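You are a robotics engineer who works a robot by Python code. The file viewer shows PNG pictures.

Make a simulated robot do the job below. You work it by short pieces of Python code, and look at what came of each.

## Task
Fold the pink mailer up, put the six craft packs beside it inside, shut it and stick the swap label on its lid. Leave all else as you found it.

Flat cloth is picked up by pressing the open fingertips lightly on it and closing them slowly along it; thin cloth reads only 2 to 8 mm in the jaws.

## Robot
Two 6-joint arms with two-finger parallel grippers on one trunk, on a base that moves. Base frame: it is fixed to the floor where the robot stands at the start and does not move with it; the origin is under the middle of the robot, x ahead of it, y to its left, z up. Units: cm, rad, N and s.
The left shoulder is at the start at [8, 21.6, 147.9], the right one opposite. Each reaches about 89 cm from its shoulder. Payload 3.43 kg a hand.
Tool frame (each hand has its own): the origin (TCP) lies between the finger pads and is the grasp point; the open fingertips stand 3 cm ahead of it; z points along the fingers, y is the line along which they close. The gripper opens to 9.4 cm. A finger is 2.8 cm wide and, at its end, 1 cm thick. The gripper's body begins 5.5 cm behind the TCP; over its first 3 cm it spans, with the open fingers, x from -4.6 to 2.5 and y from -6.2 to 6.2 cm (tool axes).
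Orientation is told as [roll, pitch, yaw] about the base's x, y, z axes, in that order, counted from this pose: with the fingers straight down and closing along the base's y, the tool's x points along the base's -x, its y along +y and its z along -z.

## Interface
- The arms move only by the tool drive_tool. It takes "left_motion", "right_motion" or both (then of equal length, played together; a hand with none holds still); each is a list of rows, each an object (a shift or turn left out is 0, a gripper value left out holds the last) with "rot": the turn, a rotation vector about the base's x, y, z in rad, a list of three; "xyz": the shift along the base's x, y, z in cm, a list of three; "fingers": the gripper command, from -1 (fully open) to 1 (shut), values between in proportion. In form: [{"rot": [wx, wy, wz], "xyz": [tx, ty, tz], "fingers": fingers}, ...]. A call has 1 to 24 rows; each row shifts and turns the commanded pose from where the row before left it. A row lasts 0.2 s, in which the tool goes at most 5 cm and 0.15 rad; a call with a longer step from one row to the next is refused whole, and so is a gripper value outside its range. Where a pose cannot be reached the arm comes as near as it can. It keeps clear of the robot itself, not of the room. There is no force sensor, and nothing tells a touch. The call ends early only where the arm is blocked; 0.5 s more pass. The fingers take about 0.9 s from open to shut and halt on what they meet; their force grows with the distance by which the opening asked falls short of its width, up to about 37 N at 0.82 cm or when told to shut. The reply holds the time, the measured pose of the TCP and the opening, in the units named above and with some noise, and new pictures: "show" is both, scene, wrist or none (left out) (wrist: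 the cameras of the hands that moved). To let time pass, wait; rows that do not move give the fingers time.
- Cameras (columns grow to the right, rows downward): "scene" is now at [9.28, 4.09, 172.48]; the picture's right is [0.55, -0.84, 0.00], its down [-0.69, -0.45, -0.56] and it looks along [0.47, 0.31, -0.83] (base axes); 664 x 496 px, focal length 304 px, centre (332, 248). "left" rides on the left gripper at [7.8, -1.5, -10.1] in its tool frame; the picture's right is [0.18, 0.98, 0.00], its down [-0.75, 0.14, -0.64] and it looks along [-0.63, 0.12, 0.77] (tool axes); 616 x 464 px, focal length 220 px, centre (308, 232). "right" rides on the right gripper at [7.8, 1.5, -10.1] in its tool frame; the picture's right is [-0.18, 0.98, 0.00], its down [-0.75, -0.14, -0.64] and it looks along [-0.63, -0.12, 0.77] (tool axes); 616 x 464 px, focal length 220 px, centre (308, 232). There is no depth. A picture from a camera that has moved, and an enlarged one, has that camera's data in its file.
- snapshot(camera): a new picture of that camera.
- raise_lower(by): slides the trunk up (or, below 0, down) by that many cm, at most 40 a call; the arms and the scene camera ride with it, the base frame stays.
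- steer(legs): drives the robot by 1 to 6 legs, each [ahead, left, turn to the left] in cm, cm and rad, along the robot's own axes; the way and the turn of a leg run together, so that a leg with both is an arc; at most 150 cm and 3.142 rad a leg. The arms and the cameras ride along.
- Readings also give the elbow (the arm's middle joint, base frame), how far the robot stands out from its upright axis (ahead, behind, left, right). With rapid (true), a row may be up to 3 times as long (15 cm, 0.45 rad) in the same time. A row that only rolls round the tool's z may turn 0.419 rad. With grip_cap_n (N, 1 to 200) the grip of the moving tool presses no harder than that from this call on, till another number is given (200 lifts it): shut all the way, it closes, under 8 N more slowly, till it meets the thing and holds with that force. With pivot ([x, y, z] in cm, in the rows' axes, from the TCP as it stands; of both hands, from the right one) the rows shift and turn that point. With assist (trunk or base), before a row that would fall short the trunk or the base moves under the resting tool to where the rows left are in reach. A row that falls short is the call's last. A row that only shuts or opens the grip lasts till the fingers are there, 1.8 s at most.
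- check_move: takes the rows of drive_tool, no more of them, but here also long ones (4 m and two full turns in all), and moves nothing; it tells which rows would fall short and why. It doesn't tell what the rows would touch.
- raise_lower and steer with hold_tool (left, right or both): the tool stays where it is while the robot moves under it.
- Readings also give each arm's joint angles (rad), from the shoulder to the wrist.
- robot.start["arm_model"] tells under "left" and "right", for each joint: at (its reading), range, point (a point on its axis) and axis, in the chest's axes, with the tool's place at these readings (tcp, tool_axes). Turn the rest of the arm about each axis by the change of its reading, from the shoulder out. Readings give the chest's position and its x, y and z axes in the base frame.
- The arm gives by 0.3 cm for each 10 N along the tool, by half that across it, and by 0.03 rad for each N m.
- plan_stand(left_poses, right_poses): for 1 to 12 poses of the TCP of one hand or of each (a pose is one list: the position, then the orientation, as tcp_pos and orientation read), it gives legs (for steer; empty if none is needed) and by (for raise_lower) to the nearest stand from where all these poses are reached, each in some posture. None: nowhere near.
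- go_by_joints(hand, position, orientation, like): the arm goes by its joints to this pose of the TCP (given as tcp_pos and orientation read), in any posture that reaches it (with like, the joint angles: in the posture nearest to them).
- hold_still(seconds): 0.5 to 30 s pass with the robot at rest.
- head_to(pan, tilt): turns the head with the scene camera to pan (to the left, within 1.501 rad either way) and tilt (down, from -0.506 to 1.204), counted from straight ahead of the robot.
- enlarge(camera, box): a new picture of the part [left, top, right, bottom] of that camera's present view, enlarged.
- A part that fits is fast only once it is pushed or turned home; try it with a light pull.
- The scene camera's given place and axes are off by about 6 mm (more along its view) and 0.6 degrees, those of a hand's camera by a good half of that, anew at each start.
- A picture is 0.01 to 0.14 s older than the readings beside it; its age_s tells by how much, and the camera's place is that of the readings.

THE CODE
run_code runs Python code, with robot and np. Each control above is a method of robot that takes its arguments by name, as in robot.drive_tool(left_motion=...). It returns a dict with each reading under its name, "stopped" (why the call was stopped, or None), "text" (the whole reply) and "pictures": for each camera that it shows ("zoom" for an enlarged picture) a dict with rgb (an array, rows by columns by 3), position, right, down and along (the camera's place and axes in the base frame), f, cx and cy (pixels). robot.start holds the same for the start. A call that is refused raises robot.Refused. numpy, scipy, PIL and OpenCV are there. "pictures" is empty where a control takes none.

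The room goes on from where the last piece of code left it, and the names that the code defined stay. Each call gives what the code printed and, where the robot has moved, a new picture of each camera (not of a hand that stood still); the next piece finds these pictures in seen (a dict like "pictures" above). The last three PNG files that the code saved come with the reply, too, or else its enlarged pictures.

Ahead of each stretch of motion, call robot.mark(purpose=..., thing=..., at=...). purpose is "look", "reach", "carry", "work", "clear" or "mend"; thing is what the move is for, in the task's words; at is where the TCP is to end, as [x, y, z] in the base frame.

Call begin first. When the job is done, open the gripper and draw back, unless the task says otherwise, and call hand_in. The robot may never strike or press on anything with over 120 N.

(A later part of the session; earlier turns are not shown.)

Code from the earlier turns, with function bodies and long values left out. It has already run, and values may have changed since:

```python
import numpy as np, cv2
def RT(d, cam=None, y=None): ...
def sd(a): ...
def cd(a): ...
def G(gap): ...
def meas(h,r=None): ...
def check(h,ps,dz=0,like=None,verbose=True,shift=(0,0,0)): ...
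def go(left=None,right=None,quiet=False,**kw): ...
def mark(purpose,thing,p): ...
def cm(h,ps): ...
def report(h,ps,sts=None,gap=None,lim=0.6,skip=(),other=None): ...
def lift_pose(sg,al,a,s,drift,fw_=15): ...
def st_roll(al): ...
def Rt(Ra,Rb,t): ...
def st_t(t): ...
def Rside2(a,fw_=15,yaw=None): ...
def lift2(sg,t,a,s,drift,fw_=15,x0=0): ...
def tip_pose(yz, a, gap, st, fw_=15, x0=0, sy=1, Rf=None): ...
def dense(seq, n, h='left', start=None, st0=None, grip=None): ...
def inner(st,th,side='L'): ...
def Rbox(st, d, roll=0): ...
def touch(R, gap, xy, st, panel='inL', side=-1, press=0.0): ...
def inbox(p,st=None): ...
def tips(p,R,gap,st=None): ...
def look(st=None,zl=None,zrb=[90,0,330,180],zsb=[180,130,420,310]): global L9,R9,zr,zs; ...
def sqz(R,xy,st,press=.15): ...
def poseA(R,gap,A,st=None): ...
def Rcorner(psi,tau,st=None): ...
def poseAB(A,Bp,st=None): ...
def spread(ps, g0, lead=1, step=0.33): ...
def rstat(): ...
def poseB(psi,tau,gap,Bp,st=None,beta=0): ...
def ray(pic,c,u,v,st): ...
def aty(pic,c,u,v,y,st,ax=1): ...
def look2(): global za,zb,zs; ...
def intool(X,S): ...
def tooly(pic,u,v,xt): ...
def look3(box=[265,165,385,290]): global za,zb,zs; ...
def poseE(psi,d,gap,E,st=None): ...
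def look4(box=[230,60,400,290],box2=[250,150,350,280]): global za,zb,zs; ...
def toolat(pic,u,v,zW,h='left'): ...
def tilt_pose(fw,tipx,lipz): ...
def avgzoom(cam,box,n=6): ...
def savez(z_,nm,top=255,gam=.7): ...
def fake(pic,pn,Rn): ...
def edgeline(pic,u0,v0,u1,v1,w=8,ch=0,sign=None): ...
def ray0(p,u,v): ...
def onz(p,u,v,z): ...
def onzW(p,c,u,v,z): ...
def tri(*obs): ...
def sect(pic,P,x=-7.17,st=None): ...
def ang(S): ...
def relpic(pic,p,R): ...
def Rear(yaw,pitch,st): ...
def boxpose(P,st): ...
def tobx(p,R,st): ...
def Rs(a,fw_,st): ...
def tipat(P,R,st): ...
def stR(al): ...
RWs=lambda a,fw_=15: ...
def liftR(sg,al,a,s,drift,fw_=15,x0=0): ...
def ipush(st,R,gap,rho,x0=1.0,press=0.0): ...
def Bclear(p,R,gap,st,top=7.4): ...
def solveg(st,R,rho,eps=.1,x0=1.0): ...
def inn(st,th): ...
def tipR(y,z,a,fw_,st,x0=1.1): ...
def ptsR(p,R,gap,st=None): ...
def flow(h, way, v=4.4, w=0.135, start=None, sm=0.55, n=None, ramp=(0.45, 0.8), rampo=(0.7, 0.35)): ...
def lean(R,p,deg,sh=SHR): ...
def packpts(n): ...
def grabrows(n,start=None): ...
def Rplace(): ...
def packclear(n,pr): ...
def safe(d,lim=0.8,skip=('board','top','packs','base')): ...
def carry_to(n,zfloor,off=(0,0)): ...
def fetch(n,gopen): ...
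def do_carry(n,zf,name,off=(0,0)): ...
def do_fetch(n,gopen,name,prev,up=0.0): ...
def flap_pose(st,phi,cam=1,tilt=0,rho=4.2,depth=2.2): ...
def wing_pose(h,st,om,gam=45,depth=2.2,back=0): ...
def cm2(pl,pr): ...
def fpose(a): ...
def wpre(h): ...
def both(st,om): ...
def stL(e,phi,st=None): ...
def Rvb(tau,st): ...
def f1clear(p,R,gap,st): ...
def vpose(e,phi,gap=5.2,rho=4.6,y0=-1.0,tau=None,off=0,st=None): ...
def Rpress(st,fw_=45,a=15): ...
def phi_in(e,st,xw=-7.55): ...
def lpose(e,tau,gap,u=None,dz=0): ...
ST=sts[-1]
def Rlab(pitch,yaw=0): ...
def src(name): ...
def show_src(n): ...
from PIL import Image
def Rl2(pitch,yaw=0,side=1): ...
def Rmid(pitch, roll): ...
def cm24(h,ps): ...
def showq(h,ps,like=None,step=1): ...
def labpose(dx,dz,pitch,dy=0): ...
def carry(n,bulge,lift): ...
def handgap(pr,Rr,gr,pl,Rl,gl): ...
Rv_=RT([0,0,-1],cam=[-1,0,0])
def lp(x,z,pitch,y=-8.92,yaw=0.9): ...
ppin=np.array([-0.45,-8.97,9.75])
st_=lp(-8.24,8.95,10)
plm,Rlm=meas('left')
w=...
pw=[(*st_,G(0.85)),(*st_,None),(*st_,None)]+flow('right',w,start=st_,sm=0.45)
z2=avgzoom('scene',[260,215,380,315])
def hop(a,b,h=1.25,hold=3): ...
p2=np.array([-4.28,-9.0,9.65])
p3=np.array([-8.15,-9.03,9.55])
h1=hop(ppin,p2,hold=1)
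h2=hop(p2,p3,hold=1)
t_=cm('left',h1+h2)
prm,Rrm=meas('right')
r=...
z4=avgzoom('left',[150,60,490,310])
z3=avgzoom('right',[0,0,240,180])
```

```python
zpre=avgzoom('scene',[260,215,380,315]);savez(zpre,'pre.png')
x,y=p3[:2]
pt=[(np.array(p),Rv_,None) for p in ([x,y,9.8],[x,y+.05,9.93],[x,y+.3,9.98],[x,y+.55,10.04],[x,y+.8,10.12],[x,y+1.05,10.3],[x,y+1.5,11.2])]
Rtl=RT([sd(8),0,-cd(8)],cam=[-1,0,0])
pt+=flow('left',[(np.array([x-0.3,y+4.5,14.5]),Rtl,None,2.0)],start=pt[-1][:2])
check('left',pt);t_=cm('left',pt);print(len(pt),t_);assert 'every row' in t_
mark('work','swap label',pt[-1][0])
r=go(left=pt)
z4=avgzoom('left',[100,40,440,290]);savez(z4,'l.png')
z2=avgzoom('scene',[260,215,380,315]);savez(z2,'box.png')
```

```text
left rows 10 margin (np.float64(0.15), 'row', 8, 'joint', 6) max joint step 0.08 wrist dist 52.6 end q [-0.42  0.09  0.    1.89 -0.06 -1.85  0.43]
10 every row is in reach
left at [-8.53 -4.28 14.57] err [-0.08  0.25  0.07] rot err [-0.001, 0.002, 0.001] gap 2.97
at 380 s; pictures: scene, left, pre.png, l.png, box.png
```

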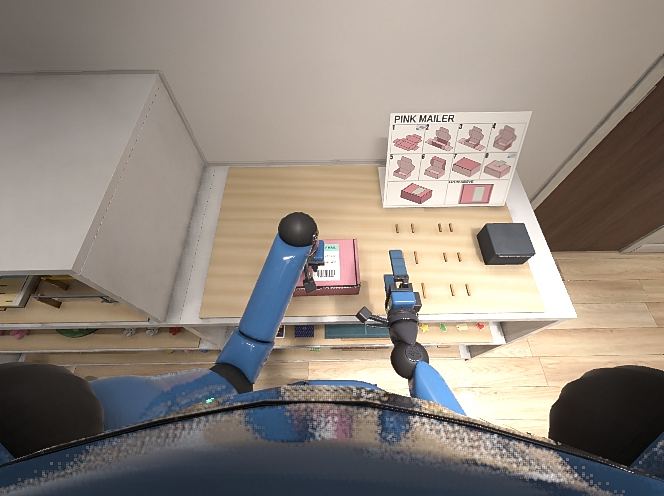

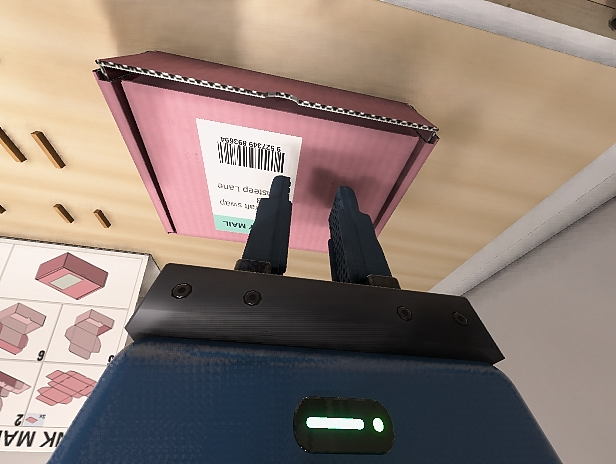

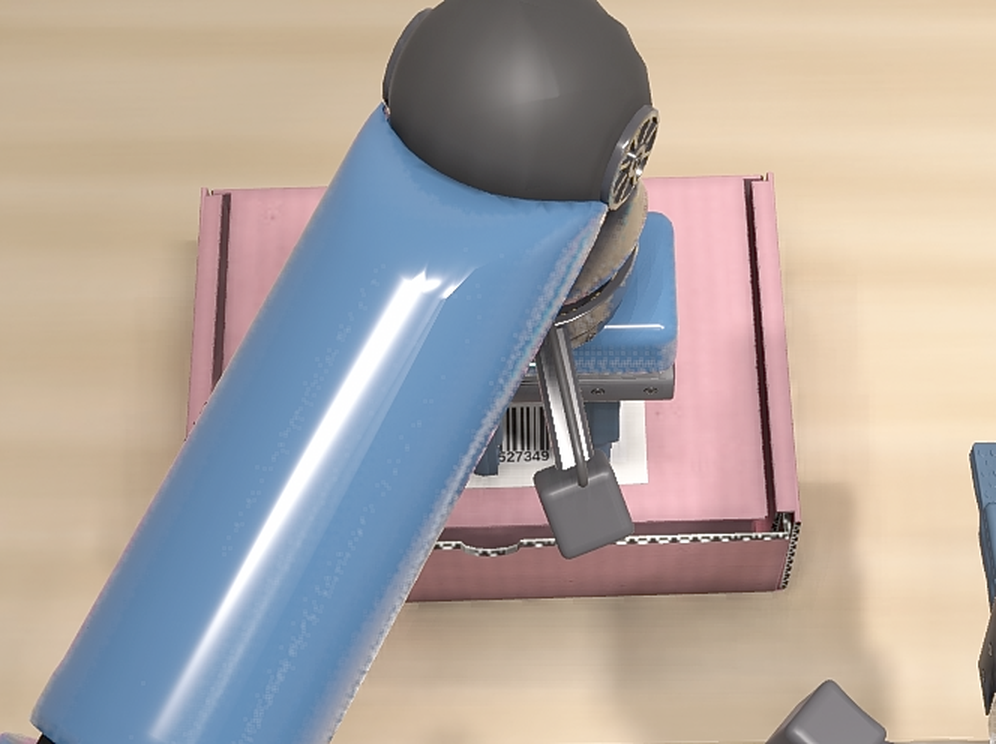

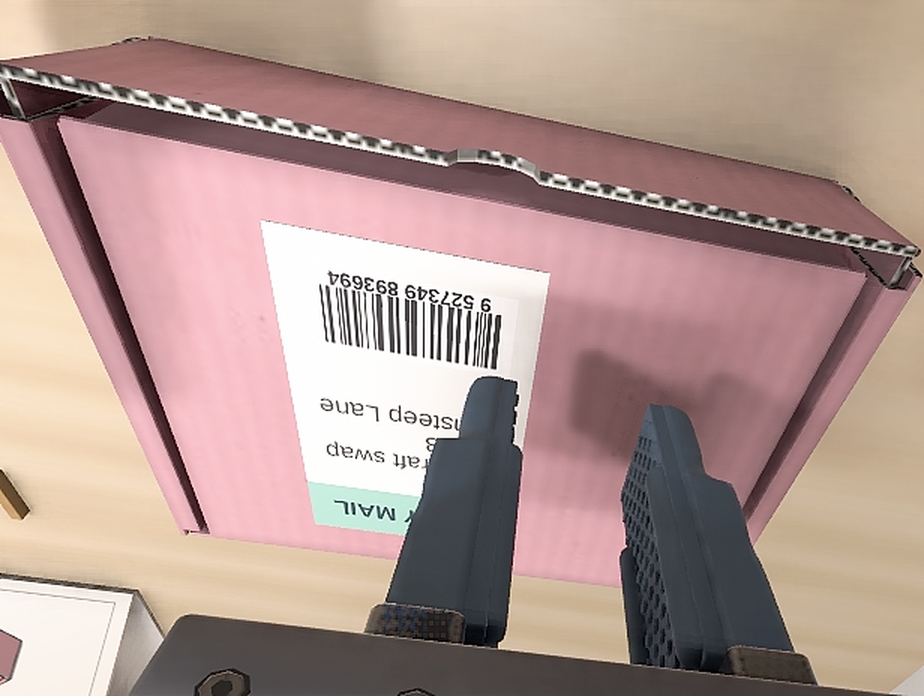

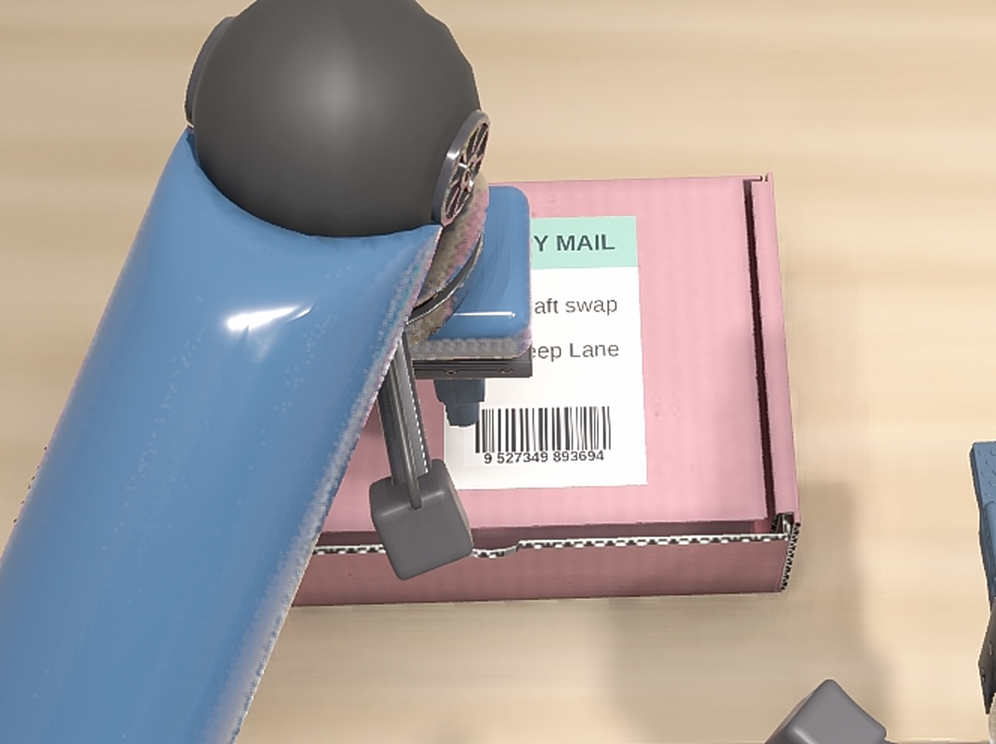

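```python
Rf_=RT([sd(25),0,-cd(25)],cam=[-1,0,0])
pf=flow('left',[(np.array([-12.5,12.0,22.0]),Rf_,-1.0)])
check('left',pf);t_=cm('left',pf);print(len(pf),t_);assert 'every row' in t_
d_=report('left',pf,ST,gap=9.4,lim=3.0)
mark('clear','pink mailer',pf[-1][0])
r=go(left=pf)
z2=avgzoom('scene',[260,215,380,315]);savez(z2,'box.png')
z4=avgzoom('left',[0,40,320,280]);savez(z4,'l.png')
r_=robot.snapshot(camera='scene');Image.fromarray(r_['pictures']['scene']['rgb']).resize((1328,992),Image.LANCZOS).save('s_full.png')
```

```text
left rows 6 margin (np.float64(0.15), 'row', 0, 'joint', 6) max joint step 0.13 wrist dist 44.2 end q [ 0.03 -0.21  0.    2.41  0.   -1.76 -0.01]
6 every row is in reach
left near: nothing
left at [-12.52  12.13  22.04] err [-0.02  0.13  0.04] rot err [0.002, -0.001, -0.001] gap 9.41
at 382 s; pictures: scene, left, box.png, l.png, s_full.png
```

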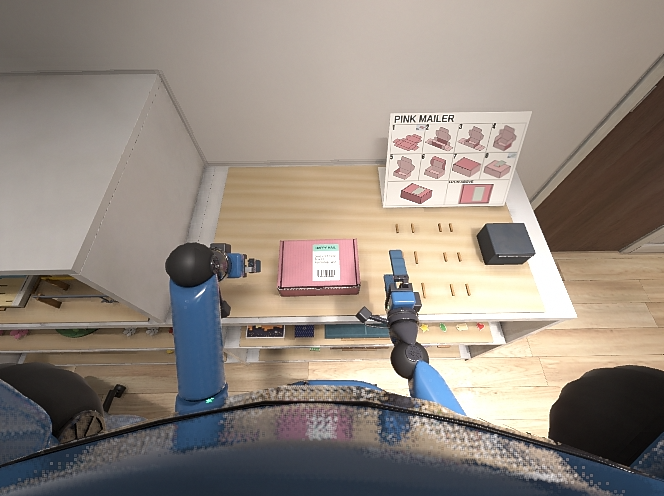

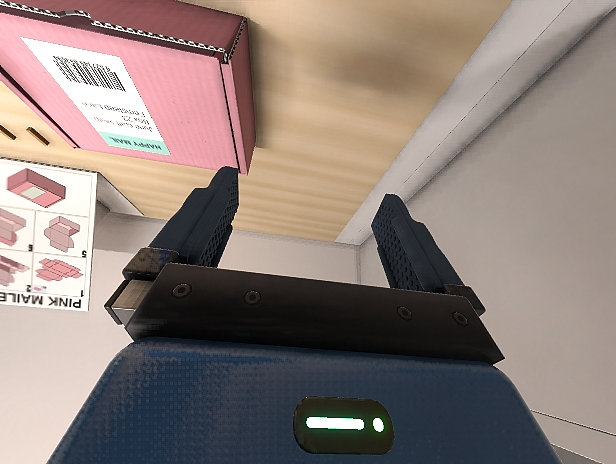

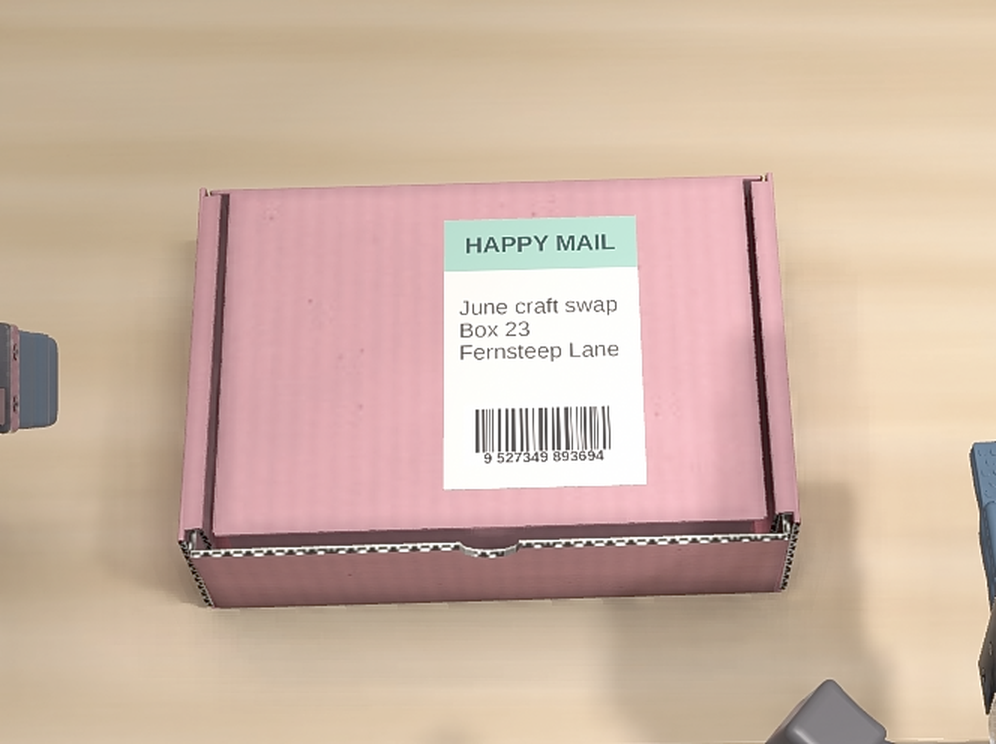

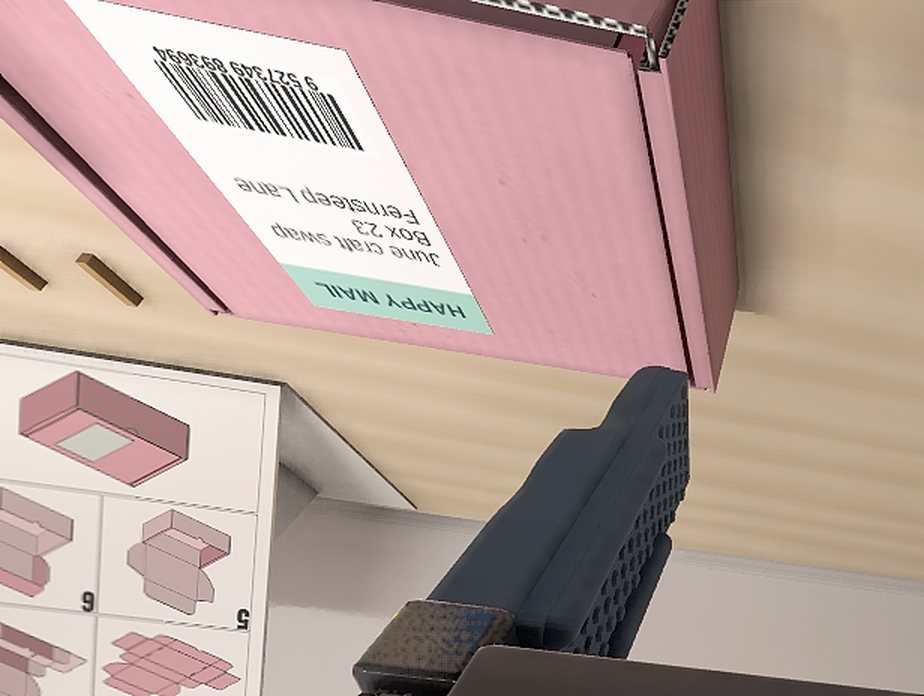

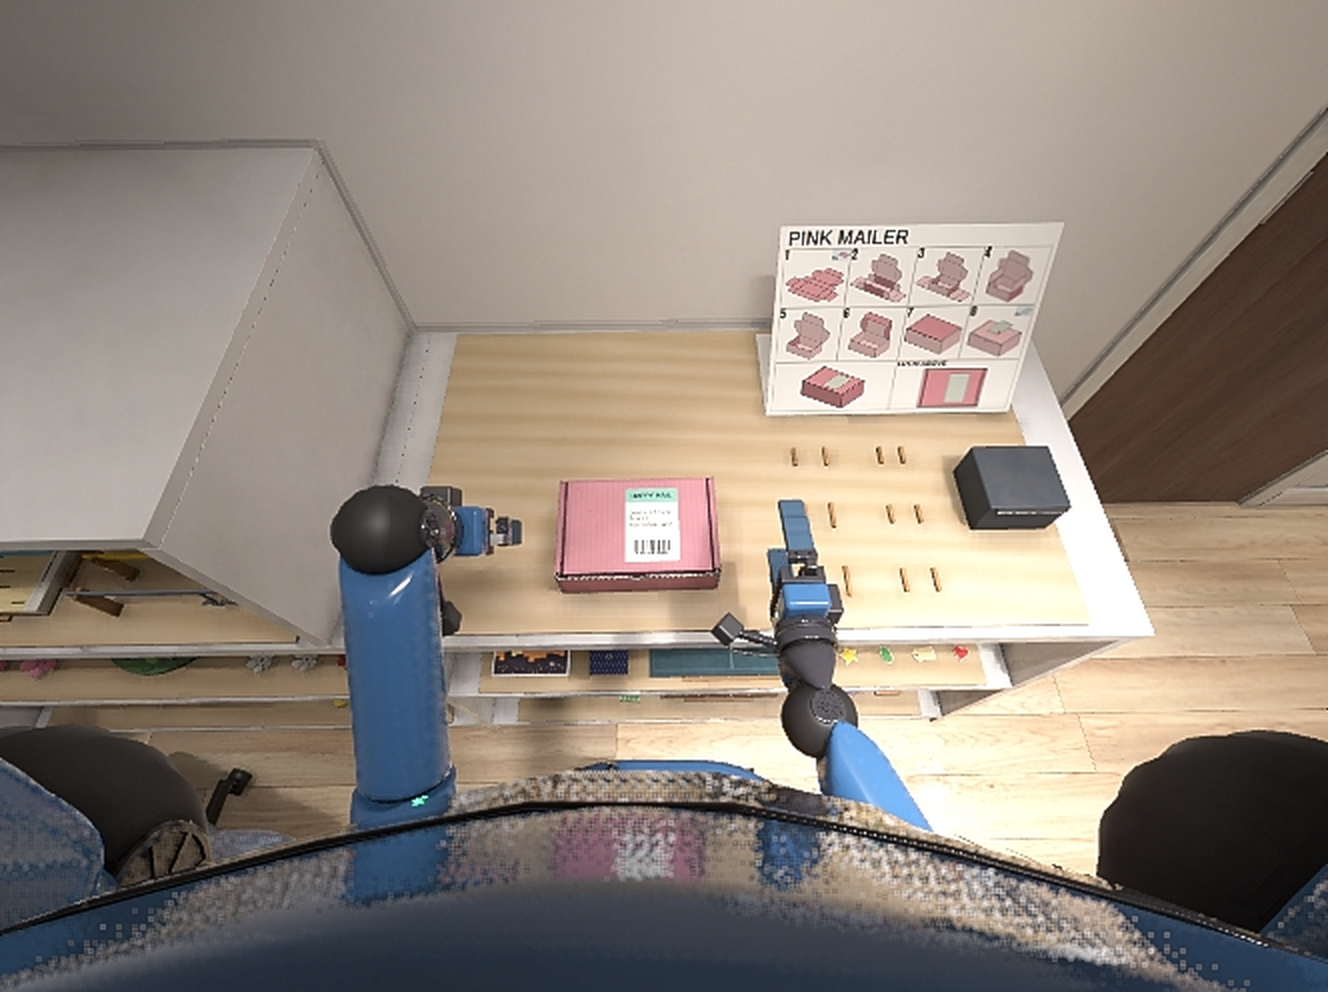

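```python
r=robot.hold_still(seconds=4);last=r
z5=avgzoom('scene',[260,215,380,315]);savez(z5,'box.png')
d=np.abs(z5['rgb'].astype(float)-z2['rgb']).mean(2);print(d.mean(),np.percentile(d,99.9))
z3=avgzoom('right',[0,0,240,180]);savez(z3,'r.png')
for u,v in ((444,221),(636,215),(443,490),(647,484),(215,535),(765,520)):
    print(onzW(z5,'s',u/1.5,v/1.5,7.2))
print(r['left_finger_gap'],r['right_finger_gap'])
```

```text
0.9399007319600984 43.0
[ 1.22 -5.13  7.2 ]
[  1.35 -12.75   7.2 ]
[-10.32  -5.26   7.2 ]
[-10.21 -12.84   7.2 ]
[-11.96   3.1    7.2 ]
[-11.72 -17.15   7.2 ]
9.41 9.41
at 386 s; pictures: scene, box.png, r.png
```

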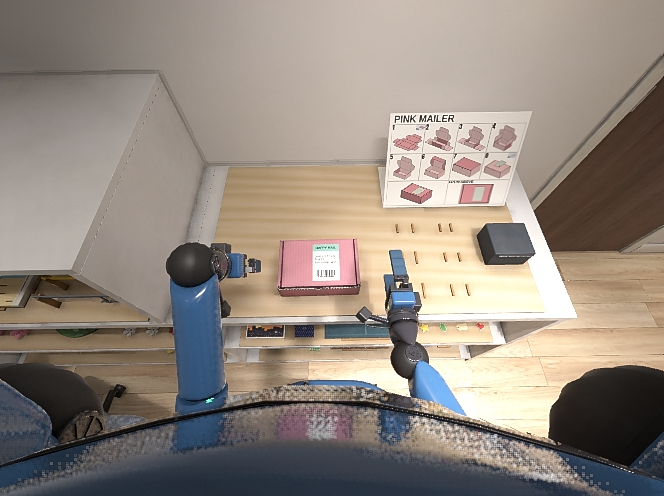

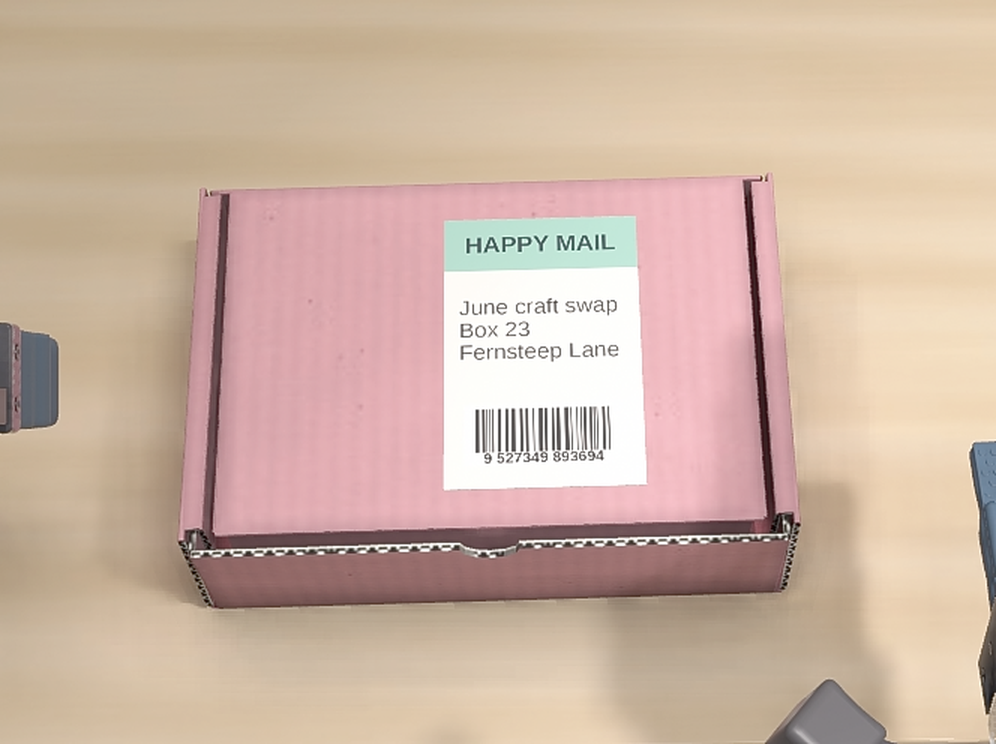

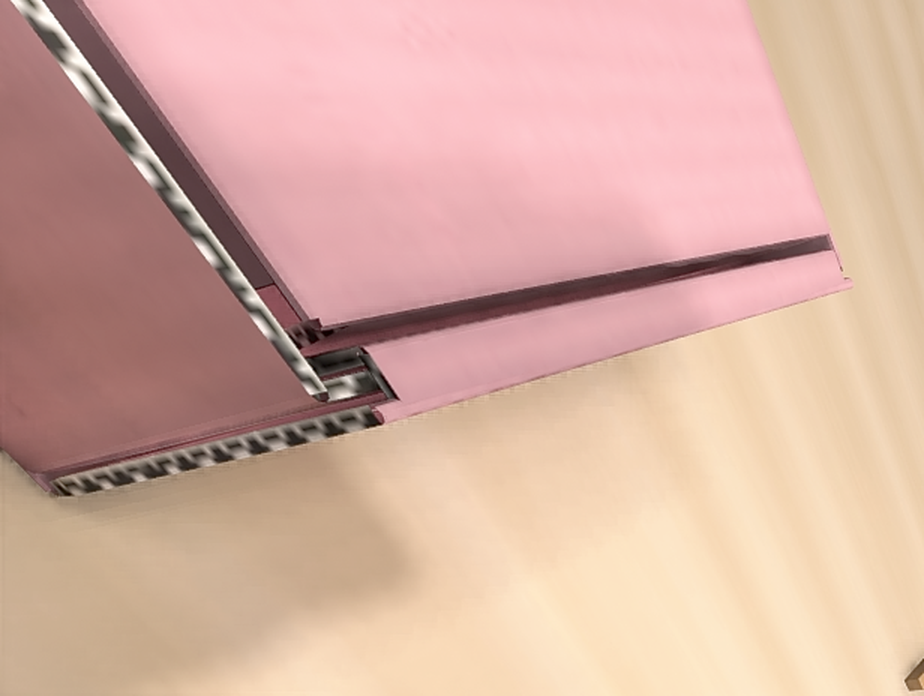

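Request:
hand_in()

```text
Handed in.
```

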